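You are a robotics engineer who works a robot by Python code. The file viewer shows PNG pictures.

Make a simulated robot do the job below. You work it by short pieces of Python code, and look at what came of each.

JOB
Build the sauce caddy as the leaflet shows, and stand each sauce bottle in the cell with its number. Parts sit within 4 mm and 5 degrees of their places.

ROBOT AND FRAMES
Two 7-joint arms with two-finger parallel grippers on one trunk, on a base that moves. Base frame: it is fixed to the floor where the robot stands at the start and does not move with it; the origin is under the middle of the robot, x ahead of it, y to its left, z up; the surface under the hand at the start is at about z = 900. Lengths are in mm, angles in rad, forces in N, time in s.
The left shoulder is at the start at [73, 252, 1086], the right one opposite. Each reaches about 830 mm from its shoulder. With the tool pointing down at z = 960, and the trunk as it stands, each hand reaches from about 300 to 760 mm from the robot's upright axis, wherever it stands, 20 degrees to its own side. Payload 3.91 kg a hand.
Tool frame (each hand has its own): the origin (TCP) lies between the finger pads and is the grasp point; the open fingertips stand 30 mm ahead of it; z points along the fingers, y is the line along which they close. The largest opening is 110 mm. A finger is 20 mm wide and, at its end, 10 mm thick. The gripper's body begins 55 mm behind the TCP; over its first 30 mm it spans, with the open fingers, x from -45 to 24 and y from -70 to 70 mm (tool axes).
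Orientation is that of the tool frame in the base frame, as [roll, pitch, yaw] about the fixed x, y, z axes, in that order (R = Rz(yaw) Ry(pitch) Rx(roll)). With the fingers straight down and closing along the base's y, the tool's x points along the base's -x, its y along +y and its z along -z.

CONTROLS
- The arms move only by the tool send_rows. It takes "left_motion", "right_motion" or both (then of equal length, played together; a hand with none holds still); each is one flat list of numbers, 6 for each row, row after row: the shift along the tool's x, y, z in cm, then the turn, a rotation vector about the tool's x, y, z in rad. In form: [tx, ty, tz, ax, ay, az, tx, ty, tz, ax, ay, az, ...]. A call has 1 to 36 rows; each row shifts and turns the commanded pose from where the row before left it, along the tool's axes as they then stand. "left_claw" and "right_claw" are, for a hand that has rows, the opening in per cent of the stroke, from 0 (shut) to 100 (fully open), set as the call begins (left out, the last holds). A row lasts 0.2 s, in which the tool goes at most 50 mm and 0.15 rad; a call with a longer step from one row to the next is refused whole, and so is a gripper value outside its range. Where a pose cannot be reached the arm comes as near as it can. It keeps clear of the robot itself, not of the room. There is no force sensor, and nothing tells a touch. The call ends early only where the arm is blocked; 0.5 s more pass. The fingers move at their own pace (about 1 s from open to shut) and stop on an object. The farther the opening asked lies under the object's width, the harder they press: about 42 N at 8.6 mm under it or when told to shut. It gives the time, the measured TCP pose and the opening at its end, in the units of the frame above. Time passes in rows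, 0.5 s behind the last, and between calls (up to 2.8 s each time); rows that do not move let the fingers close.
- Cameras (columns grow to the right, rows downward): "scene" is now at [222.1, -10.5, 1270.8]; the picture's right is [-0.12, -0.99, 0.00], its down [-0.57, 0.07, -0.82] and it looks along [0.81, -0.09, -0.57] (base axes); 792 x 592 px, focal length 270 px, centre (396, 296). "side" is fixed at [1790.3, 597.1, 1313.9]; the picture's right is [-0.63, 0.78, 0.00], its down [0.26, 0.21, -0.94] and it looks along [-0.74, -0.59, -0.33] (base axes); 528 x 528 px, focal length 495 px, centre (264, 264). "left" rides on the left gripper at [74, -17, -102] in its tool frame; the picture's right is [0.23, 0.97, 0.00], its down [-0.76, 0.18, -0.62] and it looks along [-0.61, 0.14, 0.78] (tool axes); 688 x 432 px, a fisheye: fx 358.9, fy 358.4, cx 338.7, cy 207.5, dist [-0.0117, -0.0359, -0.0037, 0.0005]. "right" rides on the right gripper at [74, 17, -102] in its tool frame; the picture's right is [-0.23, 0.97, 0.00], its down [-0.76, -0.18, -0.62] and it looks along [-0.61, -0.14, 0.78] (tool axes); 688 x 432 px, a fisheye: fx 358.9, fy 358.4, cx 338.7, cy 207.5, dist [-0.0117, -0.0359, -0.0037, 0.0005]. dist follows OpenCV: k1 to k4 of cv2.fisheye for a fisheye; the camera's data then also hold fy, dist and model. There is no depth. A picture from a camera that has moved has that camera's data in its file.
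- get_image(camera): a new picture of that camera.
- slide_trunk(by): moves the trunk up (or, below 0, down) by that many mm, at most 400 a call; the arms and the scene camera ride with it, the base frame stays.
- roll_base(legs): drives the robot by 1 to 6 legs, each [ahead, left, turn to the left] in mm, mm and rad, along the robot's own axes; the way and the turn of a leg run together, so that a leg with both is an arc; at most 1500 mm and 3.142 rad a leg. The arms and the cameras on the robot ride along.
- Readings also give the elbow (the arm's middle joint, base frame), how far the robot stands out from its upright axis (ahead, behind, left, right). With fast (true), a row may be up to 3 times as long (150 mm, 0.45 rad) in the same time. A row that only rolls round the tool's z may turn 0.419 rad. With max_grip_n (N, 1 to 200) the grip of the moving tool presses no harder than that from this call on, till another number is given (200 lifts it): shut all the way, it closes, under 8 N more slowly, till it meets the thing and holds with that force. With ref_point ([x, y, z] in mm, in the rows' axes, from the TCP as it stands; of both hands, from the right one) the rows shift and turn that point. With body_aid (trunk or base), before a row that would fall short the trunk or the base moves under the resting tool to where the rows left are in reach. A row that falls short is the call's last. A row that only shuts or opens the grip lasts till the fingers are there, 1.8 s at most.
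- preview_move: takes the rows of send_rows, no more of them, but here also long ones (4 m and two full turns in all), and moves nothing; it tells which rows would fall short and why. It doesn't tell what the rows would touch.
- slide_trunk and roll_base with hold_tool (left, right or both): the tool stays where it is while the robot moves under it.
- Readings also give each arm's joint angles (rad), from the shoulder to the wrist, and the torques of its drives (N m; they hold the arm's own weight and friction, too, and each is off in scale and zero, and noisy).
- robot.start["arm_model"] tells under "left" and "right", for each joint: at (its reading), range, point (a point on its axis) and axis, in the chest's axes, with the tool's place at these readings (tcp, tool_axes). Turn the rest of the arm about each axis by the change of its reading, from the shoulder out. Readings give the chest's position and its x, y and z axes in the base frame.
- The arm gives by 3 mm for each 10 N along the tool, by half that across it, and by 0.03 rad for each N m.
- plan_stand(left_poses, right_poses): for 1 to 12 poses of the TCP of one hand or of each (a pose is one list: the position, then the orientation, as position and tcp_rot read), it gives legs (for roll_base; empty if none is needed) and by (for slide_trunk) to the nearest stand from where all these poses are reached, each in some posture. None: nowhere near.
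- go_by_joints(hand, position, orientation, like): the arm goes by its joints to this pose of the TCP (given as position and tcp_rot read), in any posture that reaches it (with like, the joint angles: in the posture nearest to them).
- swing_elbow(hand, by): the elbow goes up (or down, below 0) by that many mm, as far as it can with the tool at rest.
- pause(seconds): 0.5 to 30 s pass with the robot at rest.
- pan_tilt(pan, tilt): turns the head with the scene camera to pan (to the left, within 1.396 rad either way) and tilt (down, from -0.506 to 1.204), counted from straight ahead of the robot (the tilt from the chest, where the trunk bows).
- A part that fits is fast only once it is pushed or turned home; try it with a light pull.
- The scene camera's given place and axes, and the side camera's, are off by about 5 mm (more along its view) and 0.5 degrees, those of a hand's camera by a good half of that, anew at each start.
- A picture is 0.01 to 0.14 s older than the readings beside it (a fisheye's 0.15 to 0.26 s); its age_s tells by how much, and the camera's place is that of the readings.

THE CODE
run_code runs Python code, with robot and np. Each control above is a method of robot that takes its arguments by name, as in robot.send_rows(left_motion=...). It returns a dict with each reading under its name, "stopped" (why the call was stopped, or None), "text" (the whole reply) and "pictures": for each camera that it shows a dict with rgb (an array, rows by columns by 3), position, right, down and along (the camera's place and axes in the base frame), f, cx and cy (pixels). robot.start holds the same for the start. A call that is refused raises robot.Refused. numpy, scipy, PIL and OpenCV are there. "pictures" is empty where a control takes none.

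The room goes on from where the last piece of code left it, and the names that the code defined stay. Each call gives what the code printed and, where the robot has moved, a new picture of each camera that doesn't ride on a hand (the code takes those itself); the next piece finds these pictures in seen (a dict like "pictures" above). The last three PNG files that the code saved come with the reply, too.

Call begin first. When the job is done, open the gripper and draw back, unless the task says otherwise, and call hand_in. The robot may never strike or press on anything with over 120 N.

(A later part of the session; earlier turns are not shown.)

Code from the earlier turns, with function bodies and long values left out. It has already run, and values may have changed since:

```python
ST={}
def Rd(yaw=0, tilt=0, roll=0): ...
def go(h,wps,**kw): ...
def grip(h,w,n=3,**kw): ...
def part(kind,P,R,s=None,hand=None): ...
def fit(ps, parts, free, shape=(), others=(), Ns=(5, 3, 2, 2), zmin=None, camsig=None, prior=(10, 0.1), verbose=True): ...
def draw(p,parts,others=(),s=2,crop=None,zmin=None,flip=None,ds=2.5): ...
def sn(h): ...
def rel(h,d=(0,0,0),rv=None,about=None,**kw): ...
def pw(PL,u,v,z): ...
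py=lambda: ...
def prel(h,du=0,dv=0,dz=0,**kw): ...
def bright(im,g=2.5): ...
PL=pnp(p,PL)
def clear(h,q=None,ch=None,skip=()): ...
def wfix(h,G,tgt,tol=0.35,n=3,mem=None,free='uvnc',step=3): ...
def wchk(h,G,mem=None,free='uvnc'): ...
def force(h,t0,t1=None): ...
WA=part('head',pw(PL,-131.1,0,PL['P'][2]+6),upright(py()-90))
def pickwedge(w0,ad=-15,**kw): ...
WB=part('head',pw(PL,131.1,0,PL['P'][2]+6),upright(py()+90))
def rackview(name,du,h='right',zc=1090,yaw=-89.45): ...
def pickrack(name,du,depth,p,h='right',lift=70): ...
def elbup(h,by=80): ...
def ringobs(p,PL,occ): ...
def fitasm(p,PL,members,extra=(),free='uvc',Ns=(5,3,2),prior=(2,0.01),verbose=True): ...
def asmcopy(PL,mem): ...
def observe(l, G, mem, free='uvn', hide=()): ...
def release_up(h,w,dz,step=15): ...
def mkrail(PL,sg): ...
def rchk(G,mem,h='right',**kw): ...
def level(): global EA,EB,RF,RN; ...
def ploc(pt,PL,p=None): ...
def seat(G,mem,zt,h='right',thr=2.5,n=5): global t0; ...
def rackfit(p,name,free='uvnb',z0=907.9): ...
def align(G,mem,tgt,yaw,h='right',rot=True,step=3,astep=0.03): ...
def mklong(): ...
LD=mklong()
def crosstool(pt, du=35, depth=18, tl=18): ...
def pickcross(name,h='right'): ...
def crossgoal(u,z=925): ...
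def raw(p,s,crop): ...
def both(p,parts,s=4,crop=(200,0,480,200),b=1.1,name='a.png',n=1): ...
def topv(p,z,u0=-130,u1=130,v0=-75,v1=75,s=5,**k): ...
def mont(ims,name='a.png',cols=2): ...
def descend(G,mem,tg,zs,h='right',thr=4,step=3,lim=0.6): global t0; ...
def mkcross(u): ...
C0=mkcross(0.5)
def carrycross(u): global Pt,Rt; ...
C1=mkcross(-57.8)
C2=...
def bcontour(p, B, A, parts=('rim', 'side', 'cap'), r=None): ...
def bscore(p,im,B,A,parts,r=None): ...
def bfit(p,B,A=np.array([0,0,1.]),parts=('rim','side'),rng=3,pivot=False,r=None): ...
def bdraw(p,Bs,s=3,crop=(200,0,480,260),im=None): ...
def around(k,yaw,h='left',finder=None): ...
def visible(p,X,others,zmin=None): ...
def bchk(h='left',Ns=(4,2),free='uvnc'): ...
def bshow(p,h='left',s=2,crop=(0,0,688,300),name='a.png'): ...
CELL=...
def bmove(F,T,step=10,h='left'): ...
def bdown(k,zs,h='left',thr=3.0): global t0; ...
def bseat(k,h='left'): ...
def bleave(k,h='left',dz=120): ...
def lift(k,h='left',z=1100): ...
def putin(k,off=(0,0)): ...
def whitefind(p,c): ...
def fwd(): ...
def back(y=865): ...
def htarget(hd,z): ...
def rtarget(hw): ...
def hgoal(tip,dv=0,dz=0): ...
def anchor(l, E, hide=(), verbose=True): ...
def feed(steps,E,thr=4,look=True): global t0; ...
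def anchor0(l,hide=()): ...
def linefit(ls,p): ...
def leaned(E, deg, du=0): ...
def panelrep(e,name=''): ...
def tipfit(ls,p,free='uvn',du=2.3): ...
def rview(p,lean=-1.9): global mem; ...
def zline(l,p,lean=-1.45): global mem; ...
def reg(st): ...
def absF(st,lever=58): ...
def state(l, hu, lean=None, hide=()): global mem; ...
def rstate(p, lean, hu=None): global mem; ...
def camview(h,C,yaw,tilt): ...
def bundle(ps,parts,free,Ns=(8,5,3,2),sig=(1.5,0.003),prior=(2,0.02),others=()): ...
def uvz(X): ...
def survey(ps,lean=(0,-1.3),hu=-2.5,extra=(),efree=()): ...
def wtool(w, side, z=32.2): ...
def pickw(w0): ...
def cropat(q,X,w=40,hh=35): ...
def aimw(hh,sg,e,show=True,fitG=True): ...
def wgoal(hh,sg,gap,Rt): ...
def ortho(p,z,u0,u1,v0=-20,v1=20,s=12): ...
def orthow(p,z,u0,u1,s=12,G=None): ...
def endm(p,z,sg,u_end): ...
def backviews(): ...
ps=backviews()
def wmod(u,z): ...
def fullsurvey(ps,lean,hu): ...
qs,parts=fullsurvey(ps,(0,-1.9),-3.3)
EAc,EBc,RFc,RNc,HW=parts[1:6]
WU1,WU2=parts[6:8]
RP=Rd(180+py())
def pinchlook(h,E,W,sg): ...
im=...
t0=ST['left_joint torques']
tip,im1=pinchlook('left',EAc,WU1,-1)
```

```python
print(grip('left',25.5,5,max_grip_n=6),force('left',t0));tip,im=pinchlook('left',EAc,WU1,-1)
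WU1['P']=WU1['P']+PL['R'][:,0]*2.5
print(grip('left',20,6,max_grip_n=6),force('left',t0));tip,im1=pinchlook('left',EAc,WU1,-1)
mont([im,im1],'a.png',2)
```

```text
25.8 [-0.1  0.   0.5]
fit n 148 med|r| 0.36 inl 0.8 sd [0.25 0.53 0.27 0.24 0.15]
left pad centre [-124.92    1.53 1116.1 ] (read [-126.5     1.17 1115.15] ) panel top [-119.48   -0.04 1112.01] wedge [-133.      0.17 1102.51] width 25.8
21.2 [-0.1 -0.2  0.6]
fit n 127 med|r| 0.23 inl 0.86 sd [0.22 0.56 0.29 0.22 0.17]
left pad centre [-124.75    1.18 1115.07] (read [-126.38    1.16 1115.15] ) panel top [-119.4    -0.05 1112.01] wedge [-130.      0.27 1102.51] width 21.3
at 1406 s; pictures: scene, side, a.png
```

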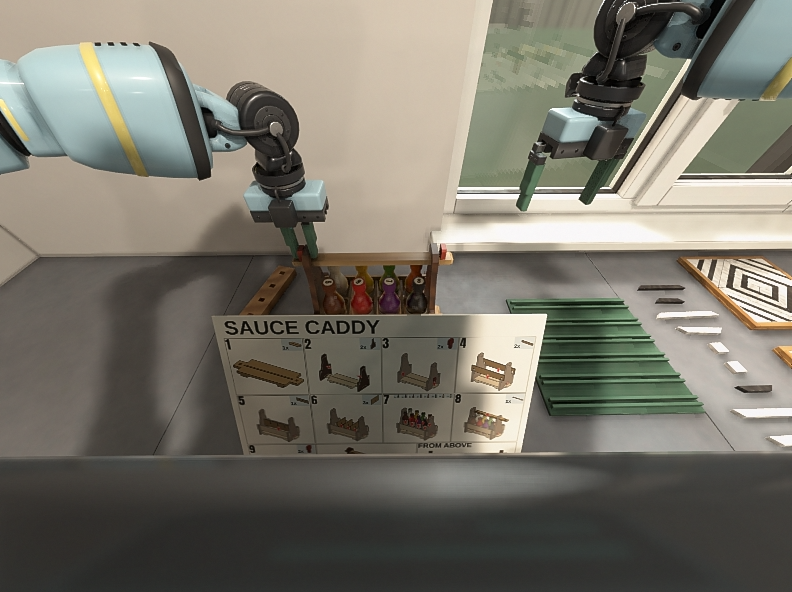

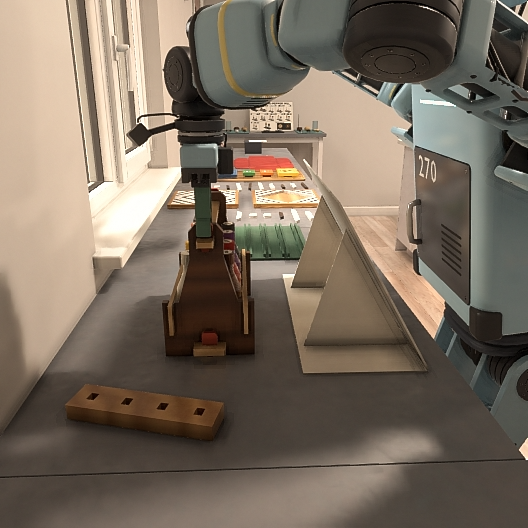

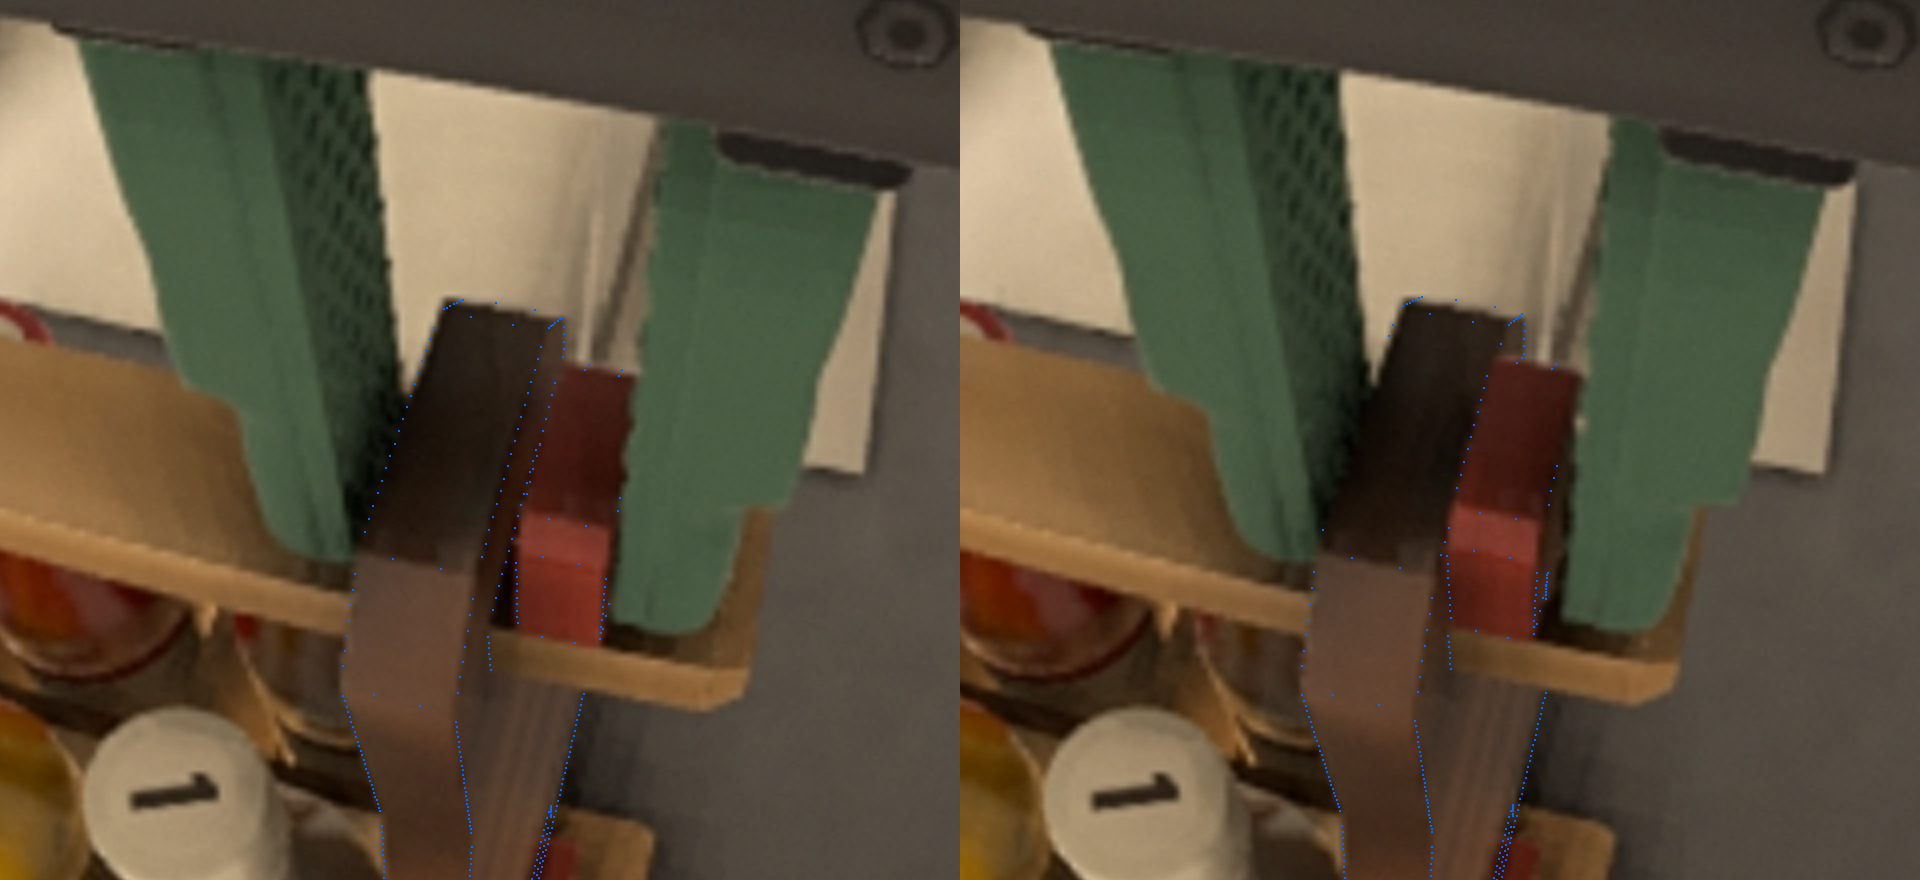

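```python
WU1['P']=pw(PL,-130.2,0.5,1102.8);HW['P']=pw(PL,0.3,0.5,1096.8);WU2['P']=pw(PL,132,0.8,1103)
RQ=Rd(-180+py())
go('right',[(pw(PL,124.6,0,1215),RQ)],step=25,quiet=True,claw=44)
go('right',[(pw(PL,124.6,0,1165),RQ)],step=12,quiet=True);print(clear('right'))
tip,im=pinchlook('right',EBc,WU2,1);mont([im],'a.png',1)
```

```text
{'upper': (174, 20), 'fore': (169, 30), 'hand': (80, 30), 'cam': (137, 'wall')}
fit n 178 med|r| 0.24 inl 0.82 sd [0.2  0.42 0.22 0.21 0.13]
right pad centre [ 126.63   -2.81 1142.17] (read [ 126.37   -0.05 1142.29] ) panel top [ 114.16   -1.06 1111.8 ] wedge [ 130.85   -0.88 1103.  ] width 47.9
at 1410 s; pictures: scene, side, a.png
```

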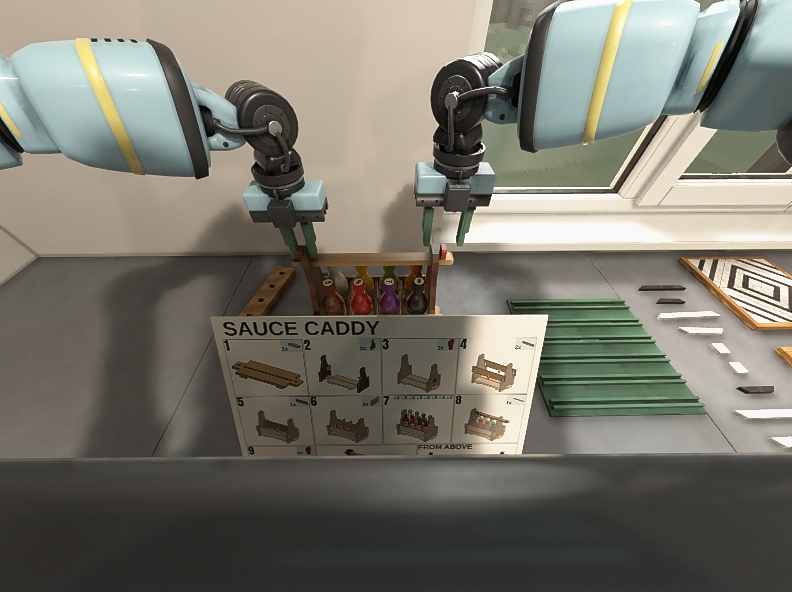

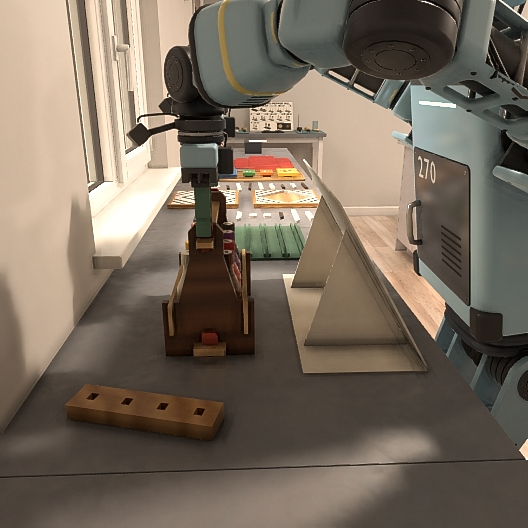

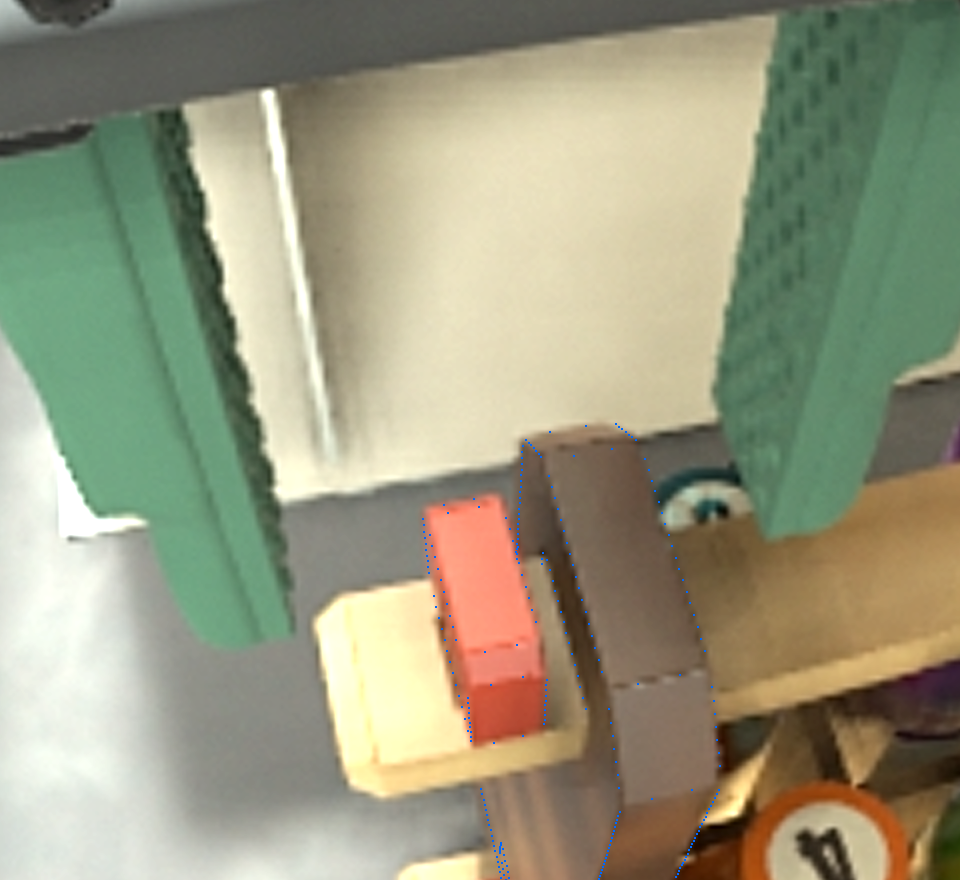

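```python
t0=ST['right_joint torques']
prel('right',-1.9,1.8,-26,step=4,quiet=True);print(force('right',t0));tip,im=pinchlook('right',EBc,WU2,1)
if abs(tip[0]-124.7)>0.7:
    prel('right',124.7-tip[0],0,0,step=1,quiet=True);tip,im=pinchlook('right',EBc,WU2,1)
t0=ST['right_joint torques']
print(grip('right',33,5,max_grip_n=6),force('right',t0));tip,im1=pinchlook('right',EBc,WU2,1)
mont([im,im1],'a.png',2)
```

```text
[-0.5 -0.3 -0.2]
fit n 119 med|r| 0.65 inl 0.56 sd [0.26 0.67 0.42 0.21 0.11]
right pad centre [ 125.84   -0.55 1116.14] (read [ 124.45    1.45 1117.05] ) panel top [ 113.48    0.02 1111.74] wedge [ 132.16   -0.06 1103.  ] width 47.9
fit n 74 med|r| 0.46 inl 0.68 sd [0.34 1.16 0.55 0.23 0.16]
right pad centre [ 126.98   -0.03 1115.41] (read [ 123.84    1.87 1117.48] ) panel top [ 112.06   -1.04 1111.73] wedge [ 133.37    0.25 1103.  ] width 47.9
32.2 [-0.1 -0.   0.7]
fit n 89 med|r| 0.42 inl 0.65 sd [0.24 0.96 0.49 0.19 0.15]
right pad centre [ 126.82   -0.23 1115.57] (read [ 123.86    1.67 1117.58] ) panel top [ 114.81    0.36 1111.82] wedge [ 133.26    0.29 1103.  ] width 32.2
at 1416 s; pictures: scene, side, a.png
```

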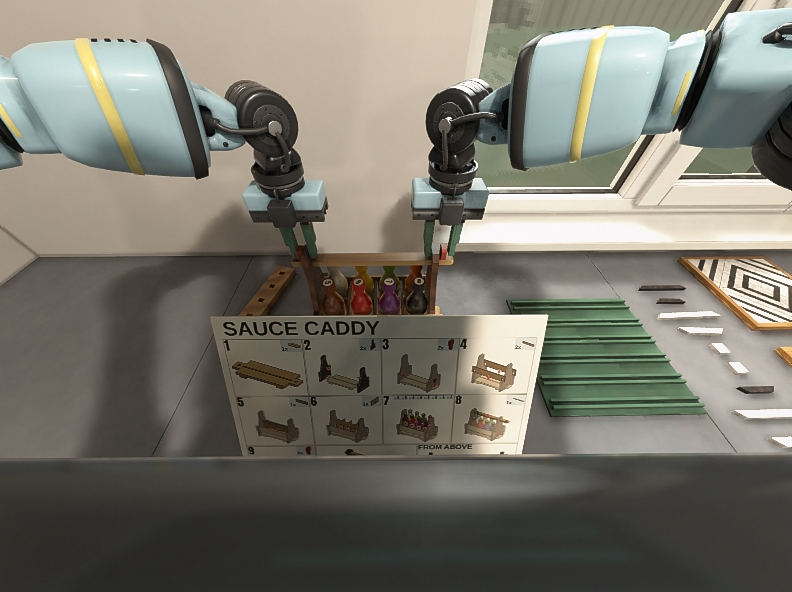

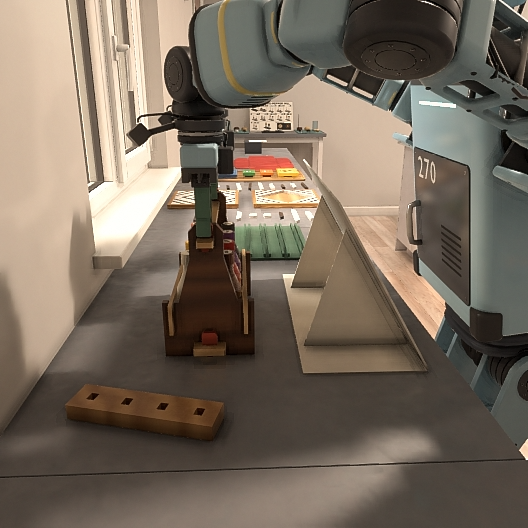

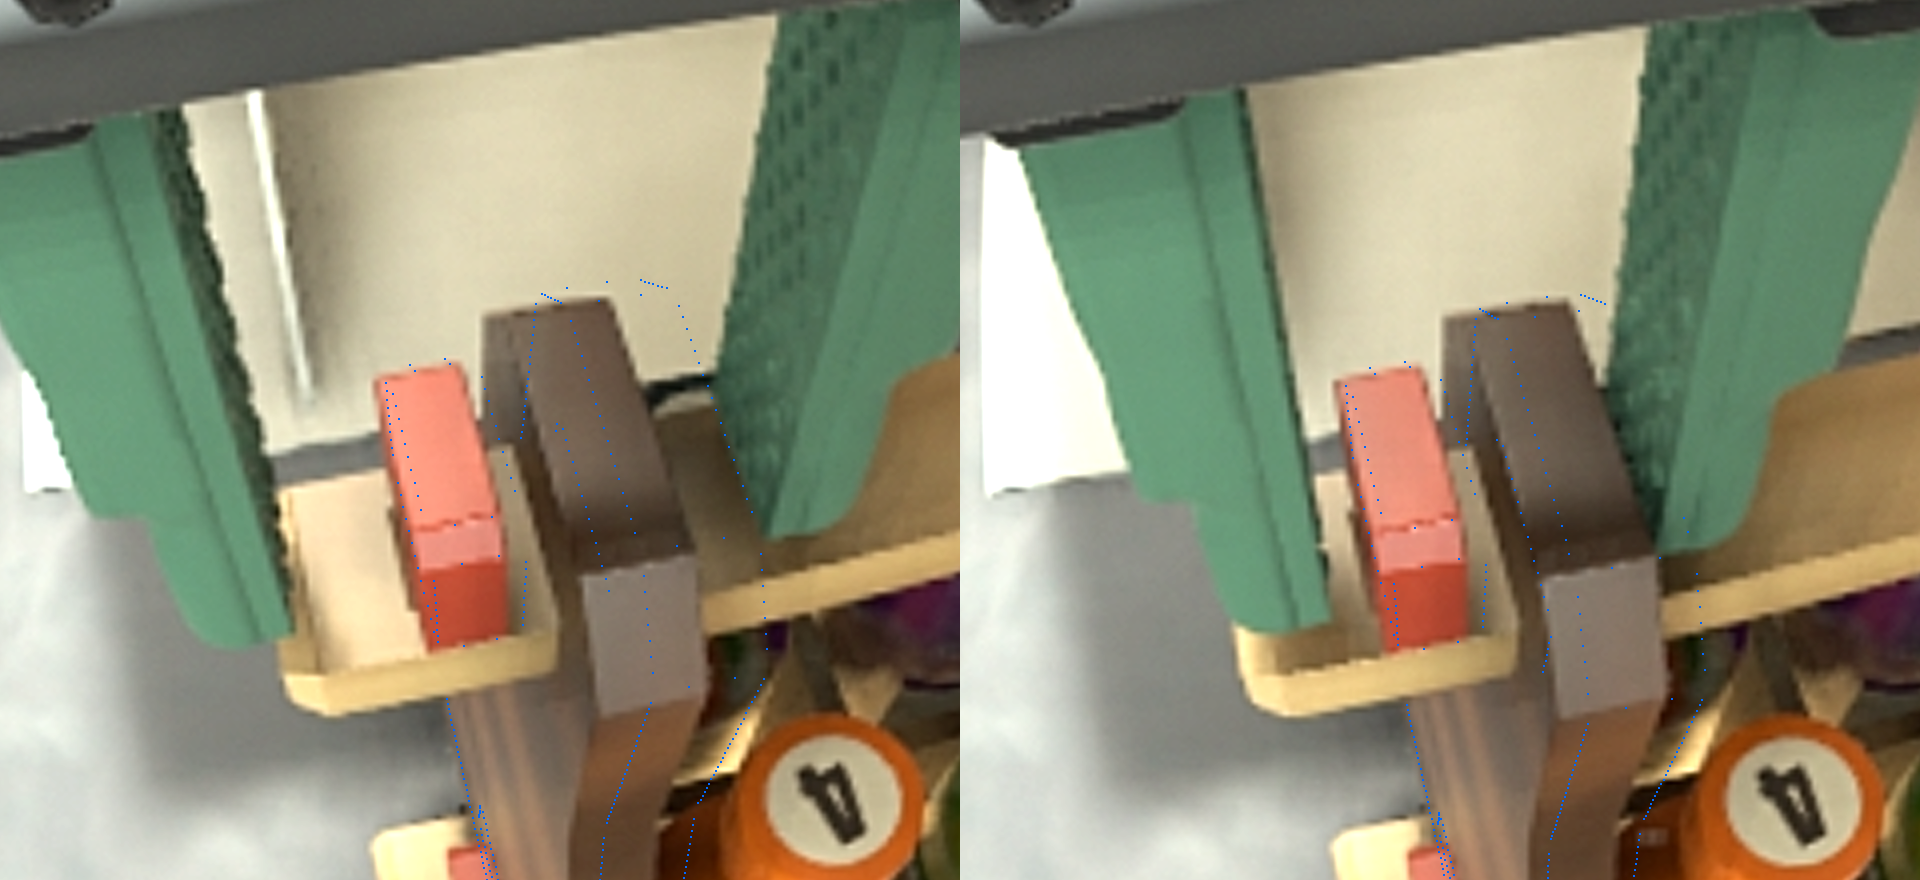

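```python
def pinchrel(h,E,W,sg,lean=None):
    p=sn(h);e=dict(E);w=dict(W);e['sel']=lambda X: X[:,1]>170;hh=dict(HW)
    fit([p],[e,w],['un','un'],others=[hh,PL,RFc],Ns=(9,6,4,2),prior=(3,0.01))
    Pt,Rt=p['tools'][h];tip=uvz(Pt+Rt[:,2]*21)
    print(h,'pad centre',tip,'panel top',uvz(e['P']+e['R']@[0,212,0]),'wedge',uvz(w['P']),'width',ST[h+'_width'])
    return tip,e,w,bright(draw(p,[e,w],others=[hh],s=4,crop=(230,60,470,280),ds=1.5),1.2)
tip,e_,w_,im=pinchrel('right',EBc,WU2,1);mont([im],'a.png',1)
```

```text
fit n 141 med|r| 0.38 inl 0.71 sd [0.18 0.09 0.21 0.11]
right pad centre [ 123.79    1.66 1117.57] panel top [ 115.04    1.03 1111.83] wedge [ 131.62    1.2  1103.  ] width 32.2
at 1416 s; pictures: scene, side, a.png
```

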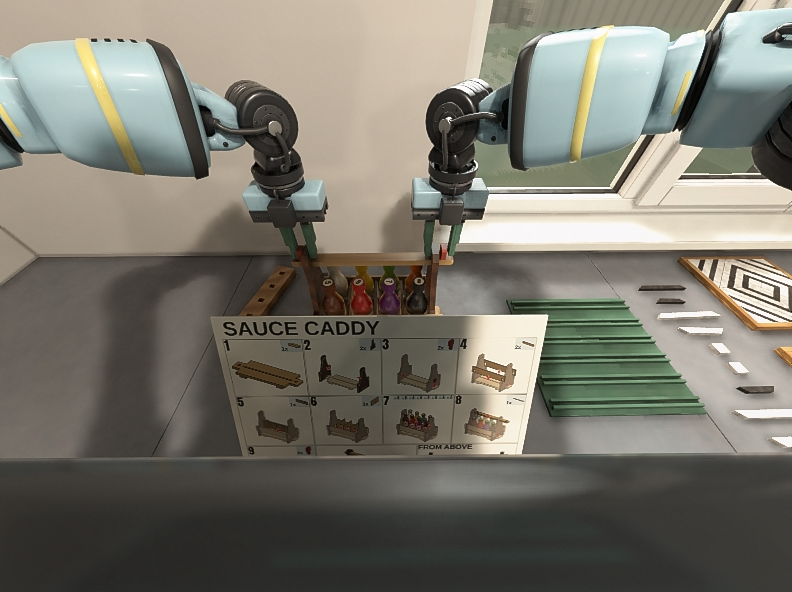

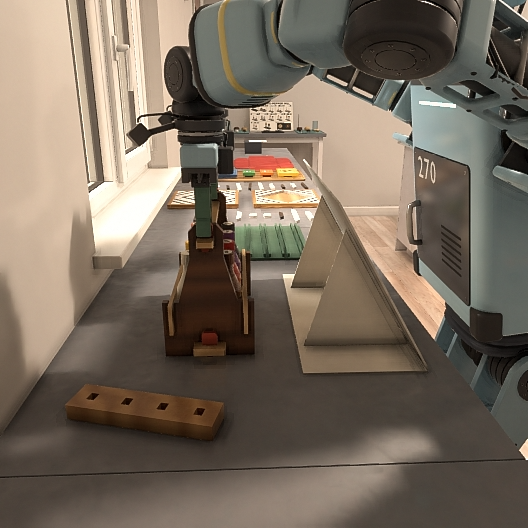

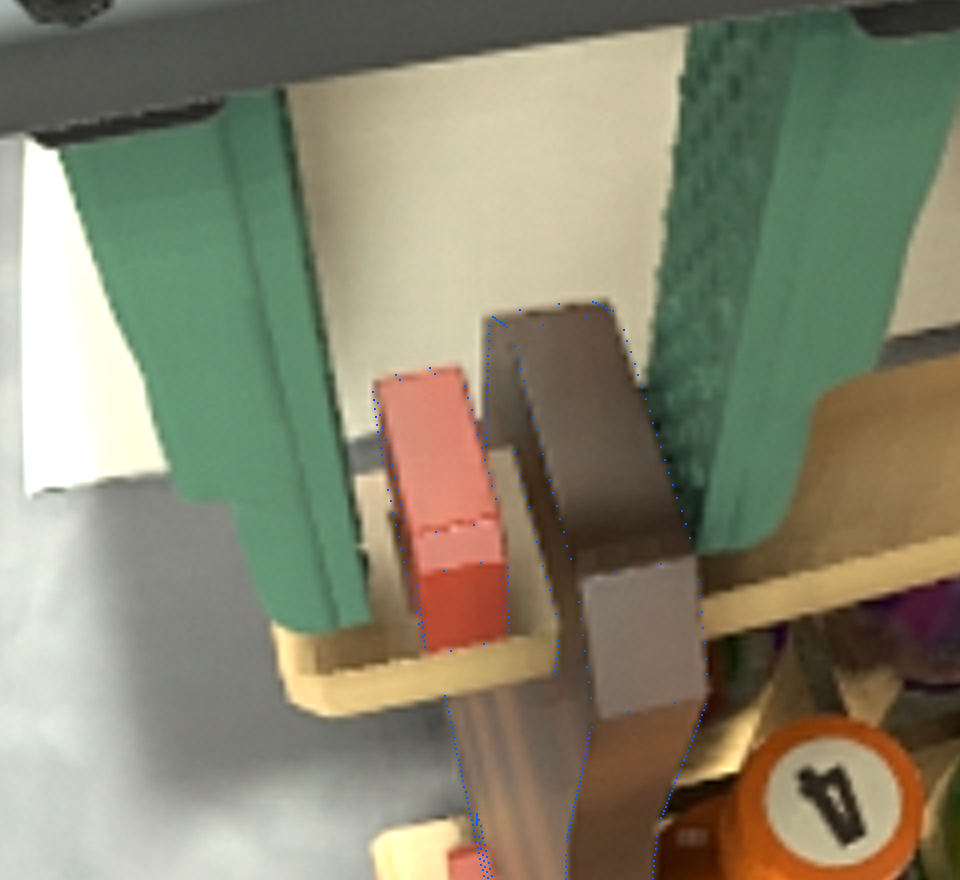

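```python
prel('right',1.4,-0.3,0,step=1,quiet=True);t0=ST['right_joint torques']
print(grip('right',27.5,5,max_grip_n=6),force('right',t0));e_['P']=e_['P']+PL['R'][:,0]*2;tip,e_,w_,im=pinchrel('right',e_,w_,1)
print(grip('right',22.5,6,max_grip_n=6),force('right',t0));e_['P']=e_['P']+PL['R'][:,0]*2;tip,e_,w_,im1=pinchrel('right',e_,w_,1)
mont([im,im1],'a.png',2)
```

```text
27.8 [ 0.5  0.2 -0.9]
fit n 132 med|r| 0.4 inl 0.72 sd [0.18 0.09 0.2  0.12]
right pad centre [ 124.42    1.43 1116.72] panel top [ 116.1     0.33 1111.8 ] wedge [ 130.82    0.49 1103.  ] width 27.8
22.1 [ 0.6  0.8 -0.8]
fit n 99 med|r| 0.43 inl 0.62 sd [0.2  0.12 0.2  0.12]
right pad centre [ 124.33    1.36 1116.77] panel top [ 118.7     0.38 1111.82] wedge [ 131.01    0.62 1103.  ] width 22.1
at 1422 s; pictures: scene, side, a.png
```

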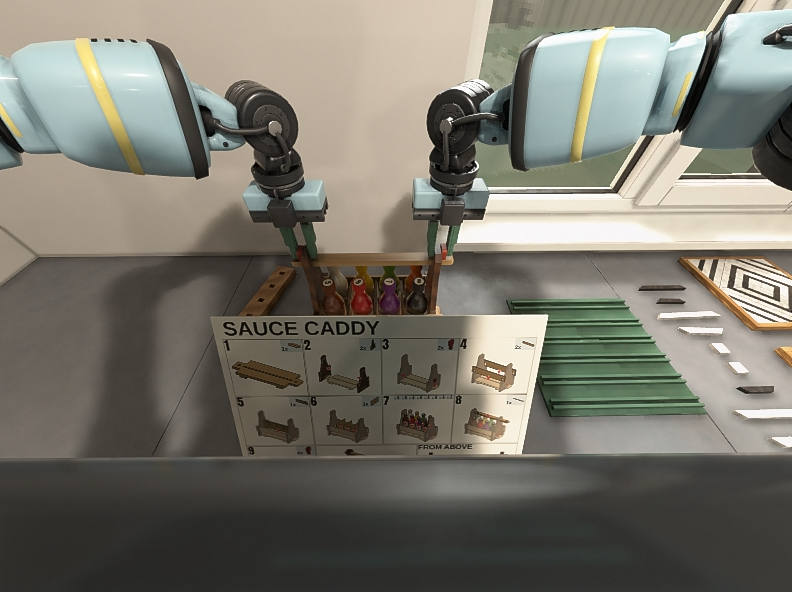

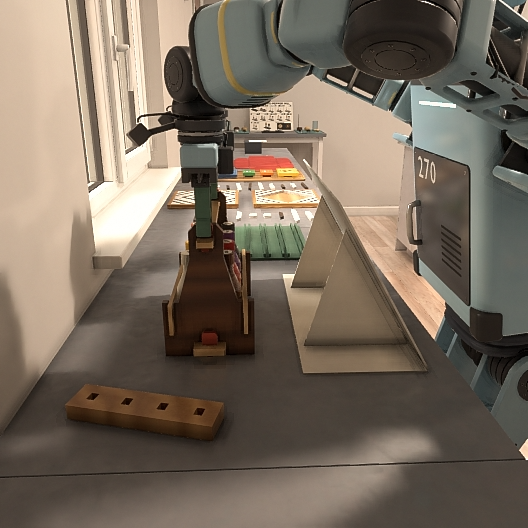

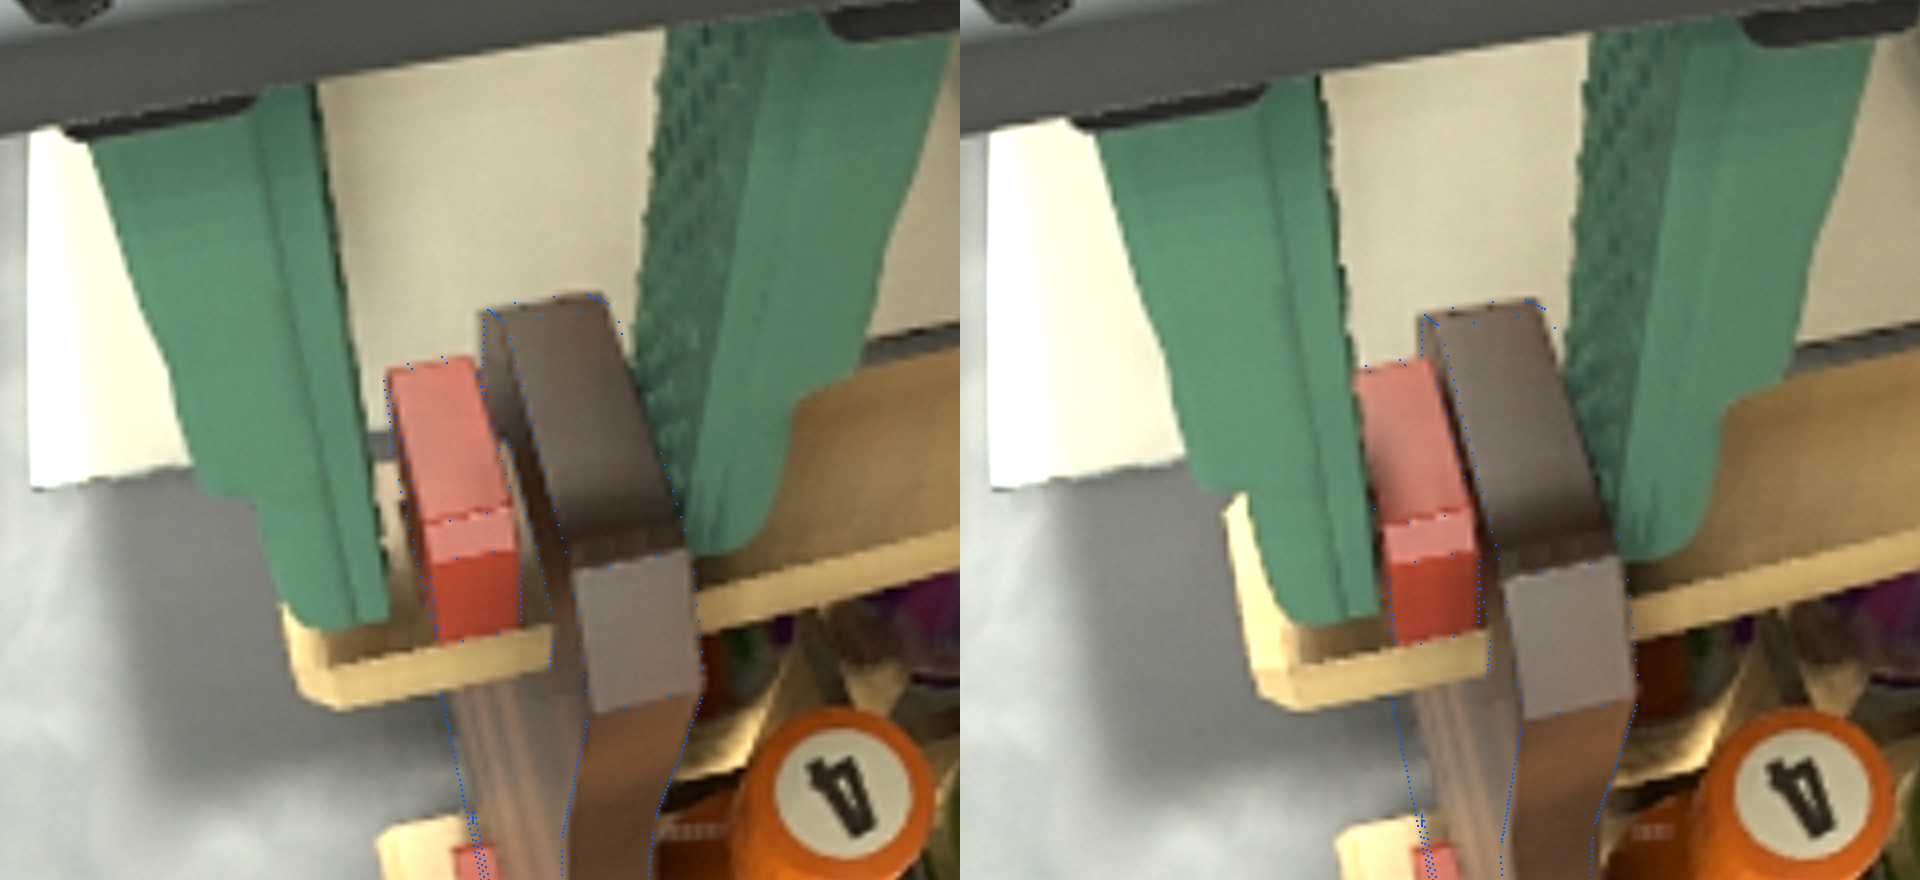

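```python
print(grip('right',44,6));tip,e_,w_,im=pinchrel('right',e_,w_,1)
print(grip('left',44,6));tip,e_,w_,im1=pinchrel('right',e_,w_,1)
tip,e2_,w2_,im2=pinchrel('left',EAc,WU1,-1)
mont([im1,im2],'a.png',2)
```

```text
44.2
fit n 127 med|r| 0.53 inl 0.59 sd [0.24 0.11 0.2  0.1 ]
right pad centre [ 124.37    1.32 1116.82] panel top [ 118.71    0.7  1111.82] wedge [ 130.9    0.6 1103. ] width 44.2
43.7
fit n 122 med|r| 0.57 inl 0.57 sd [0.23 0.1  0.23 0.11]
right pad centre [ 124.33    1.36 1116.82] panel top [ 119.05    0.7  1111.83] wedge [ 131.18    0.54 1103.  ] width 44.2
fit n 119 med|r| 0.35 inl 0.87 sd [0.24 0.1  0.27 0.11]
left pad centre [-126.7     1.12 1115.35] panel top [-121.81    0.04 1112.01] wedge [-132.46    0.38 1102.8 ] width 43.7
at 1426 s; pictures: scene, side, a.png
```

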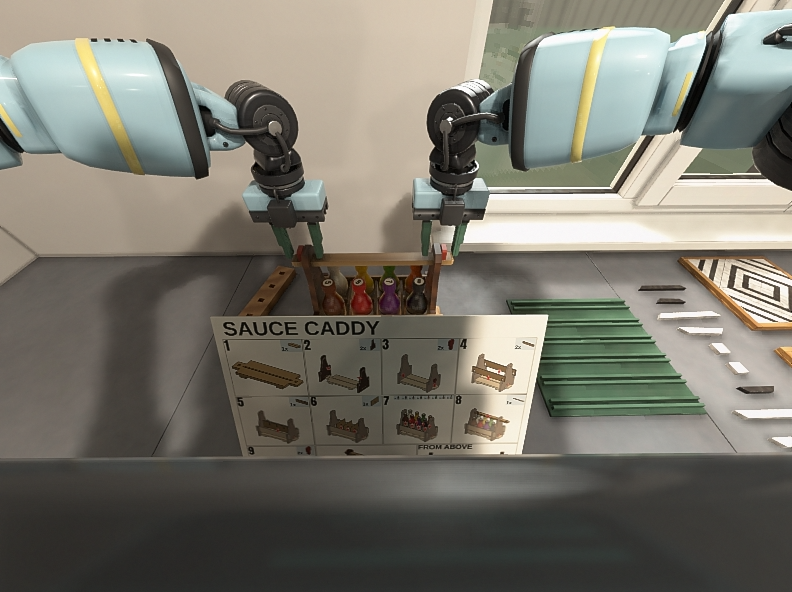

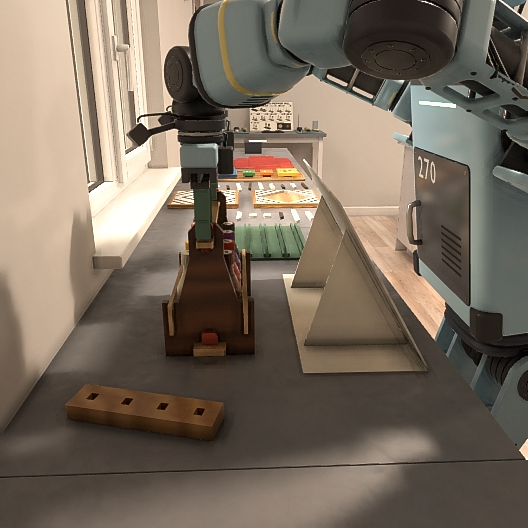

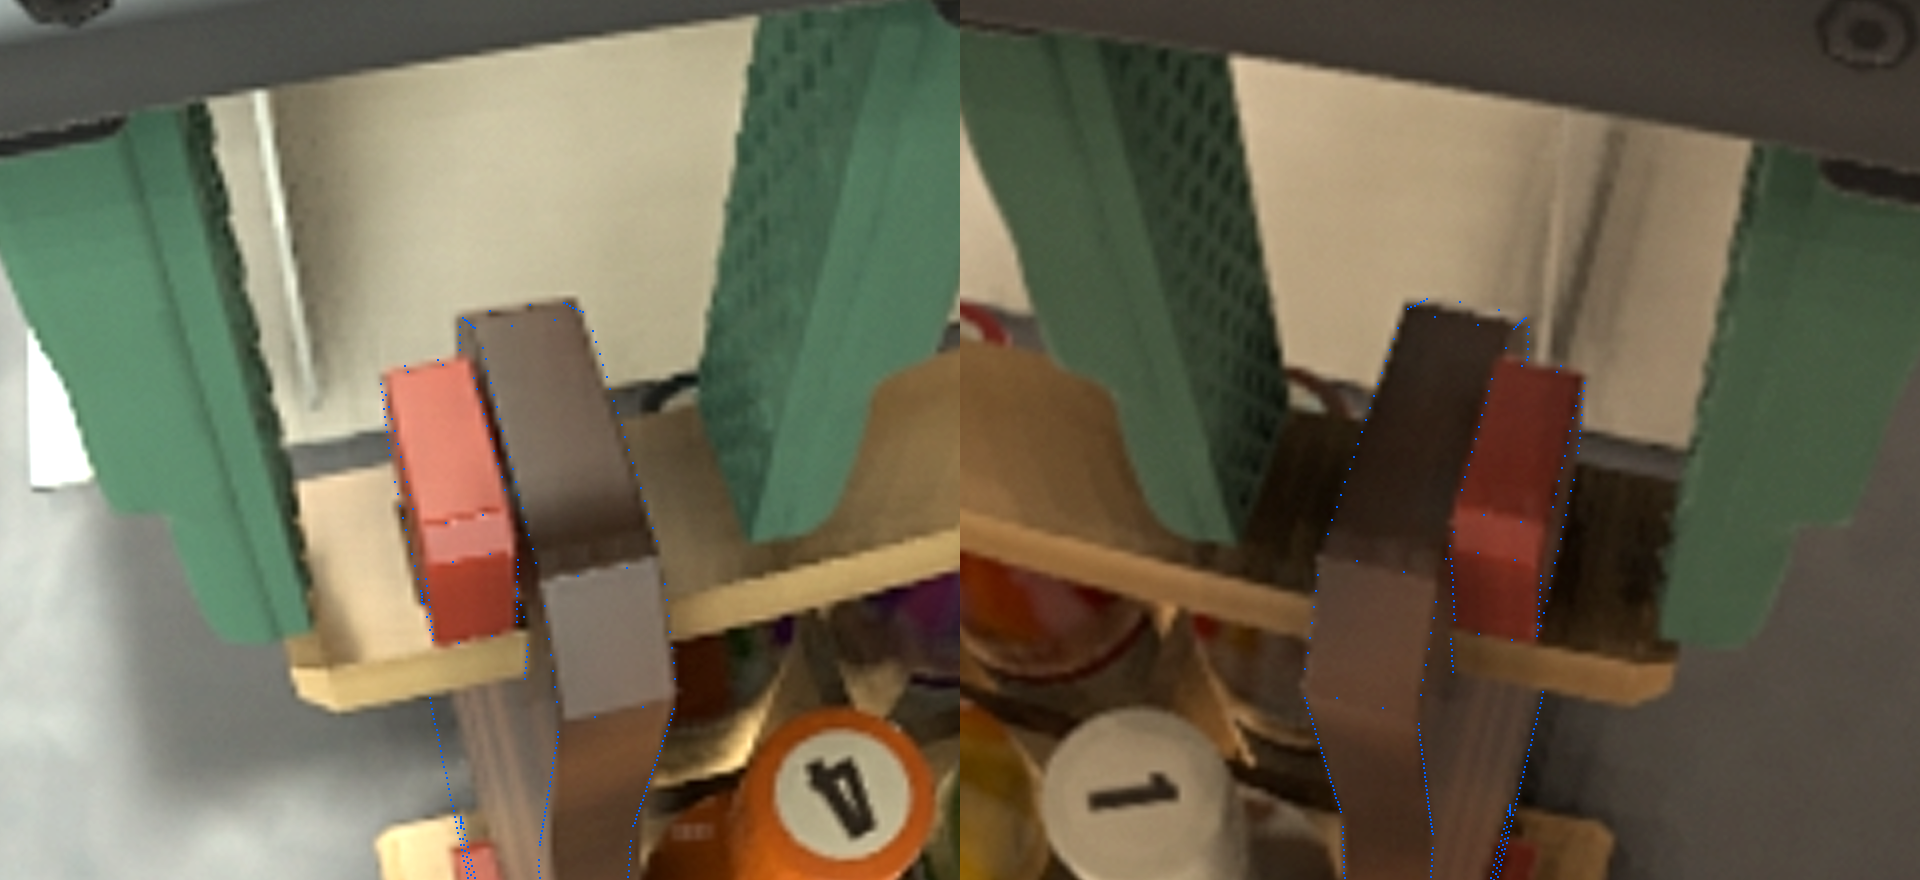

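```python
rel('right',[0,0,90],step=10,quiet=True);rel('left',[0,0,90],step=10,quiet=True)
go('right',[([800,600,1230],Rd(-170))],step=35,quiet=True,claw=95)
grip('left',104,2)
ps=backviews()
go('right',[([800,600,1230],Rd(-170))],step=35,quiet=True)
qs,parts=fullsurvey(ps,(0,0),0)
mont([bright(draw(q,parts,others=[LD,C0,C1,C2],s=2,crop=(130,120,600,400),ds=2.5),1.3) for q in qs],'a.png',2)
```

```text
{'upper': (133, 20), 'fore': (117, 'wall'), 'hand': (118, 30), 'cam': (68, 'wall')}
{'upper': (157, 20), 'fore': (122, 'wall'), 'hand': (92, 30), 'cam': (95, 'wall')}
{'upper': (159, 20), 'fore': (127, 'wall'), 'hand': (90, 30), 'cam': (99, 'wall')}
{'upper': (127, 20), 'fore': (112, 'wall'), 'hand': (111, 30), 'cam': (65, 'wall')}
fit n 4559 med|r| 0.2 inl 0.9 sd [0.16 0.47 0.26 0.16 0.25 0.16 0.48 0.26 0.15 0.25 0.2  0.6  0.15 0.2  0.69 0.39 0.45 0.36 0.6  0.32 0.53 0.3  0.29 0.5  0.27 0.61 1.37 0.39 0.49
 1.14 0.29]
left foot [-119.19    0.17  900.15] hole [-120.      0.17 1096.95] yaw 0.13
right foot [119.74   0.57 900.92] hole [ 120.13    0.57 1097.72] yaw 0.15
rails [  0.23  58.7  944.4 ] [ -0.05 -58.08 944.74] handle [  -0.92   -0.63 1094.7 ]
upper wedges [-130.34    0.51 1102.67] [ 131.77    1.19 1103.62] lower [-130.7    -0.16  924.39] [131.33  -0.67 924.16]
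at 1445 s; pictures: scene, side, a.png
```

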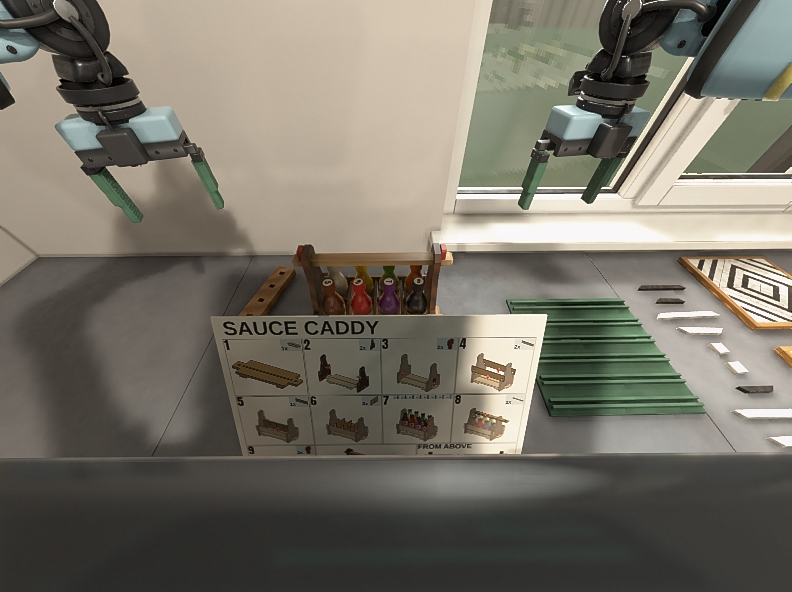

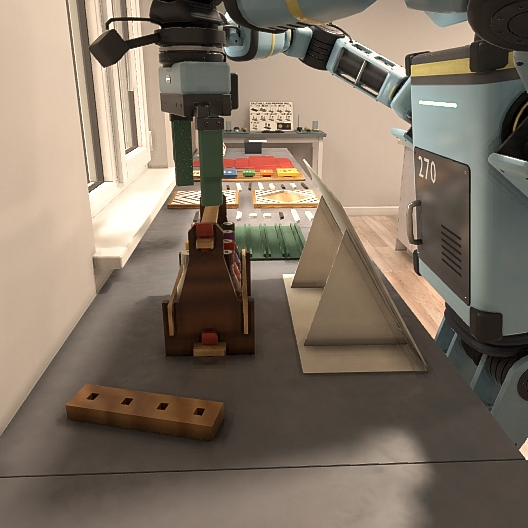

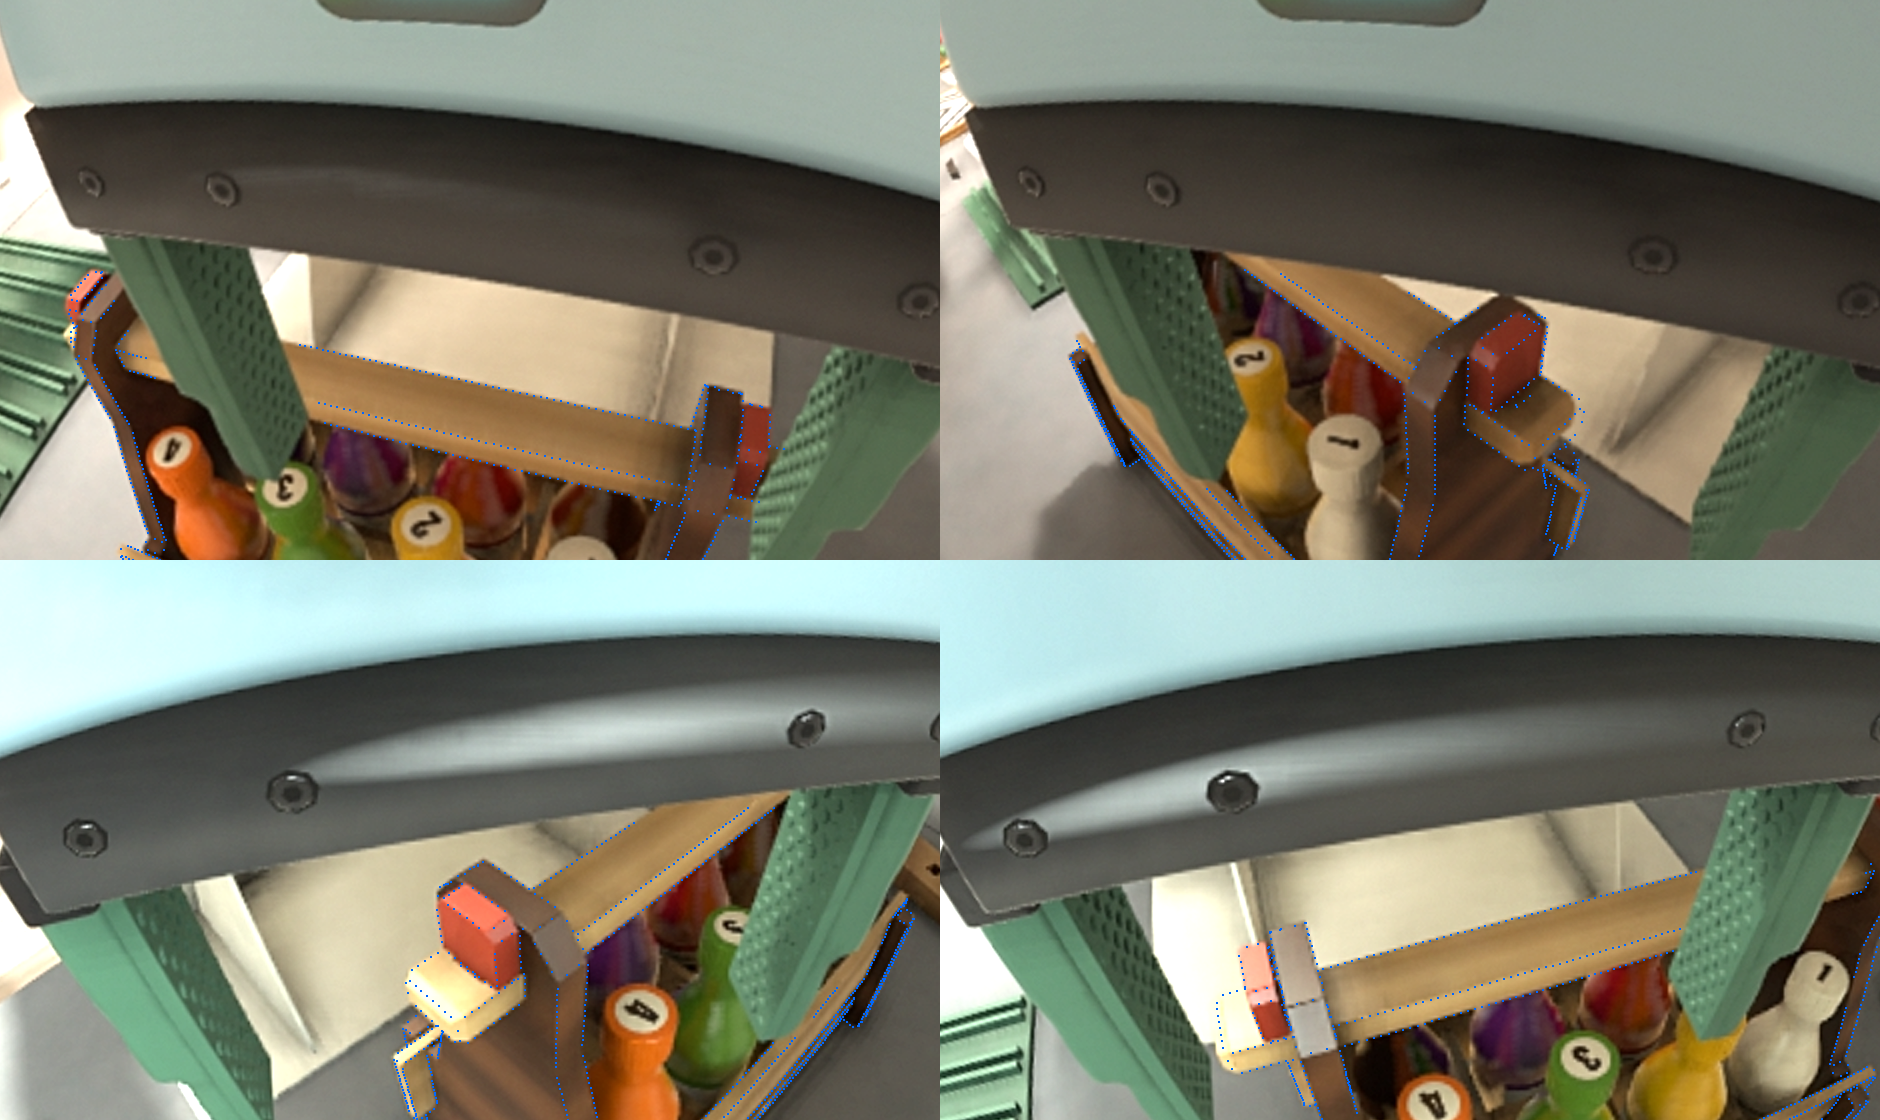

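```python
print(CELL)
go('left',[([760,1080,1260],Rd(110)),([800,925,1250],Rd(0,-10))],step=30,quiet=True);print(clear('left'))
pn=sn('left')
mont([bright(raw(pn,3,(130,20,560,330)),1.3)],'a.png',1)
```

```text
{1: (-87.2, 29.0), 2: (-28.8, 29.0), 3: (29.6, 29.0), 4: (87.6, 29.0), 5: (-87.2, -29.3), 6: (-28.8, -29.3), 7: (29.6, -29.3), 8: (87.6, -29.3)}
{'upper': (129, 20), 'fore': (144, 'wall'), 'hand': (168, 'wall'), 'cam': (231, 20)}
at 1452 s; pictures: scene, side, a.png
```

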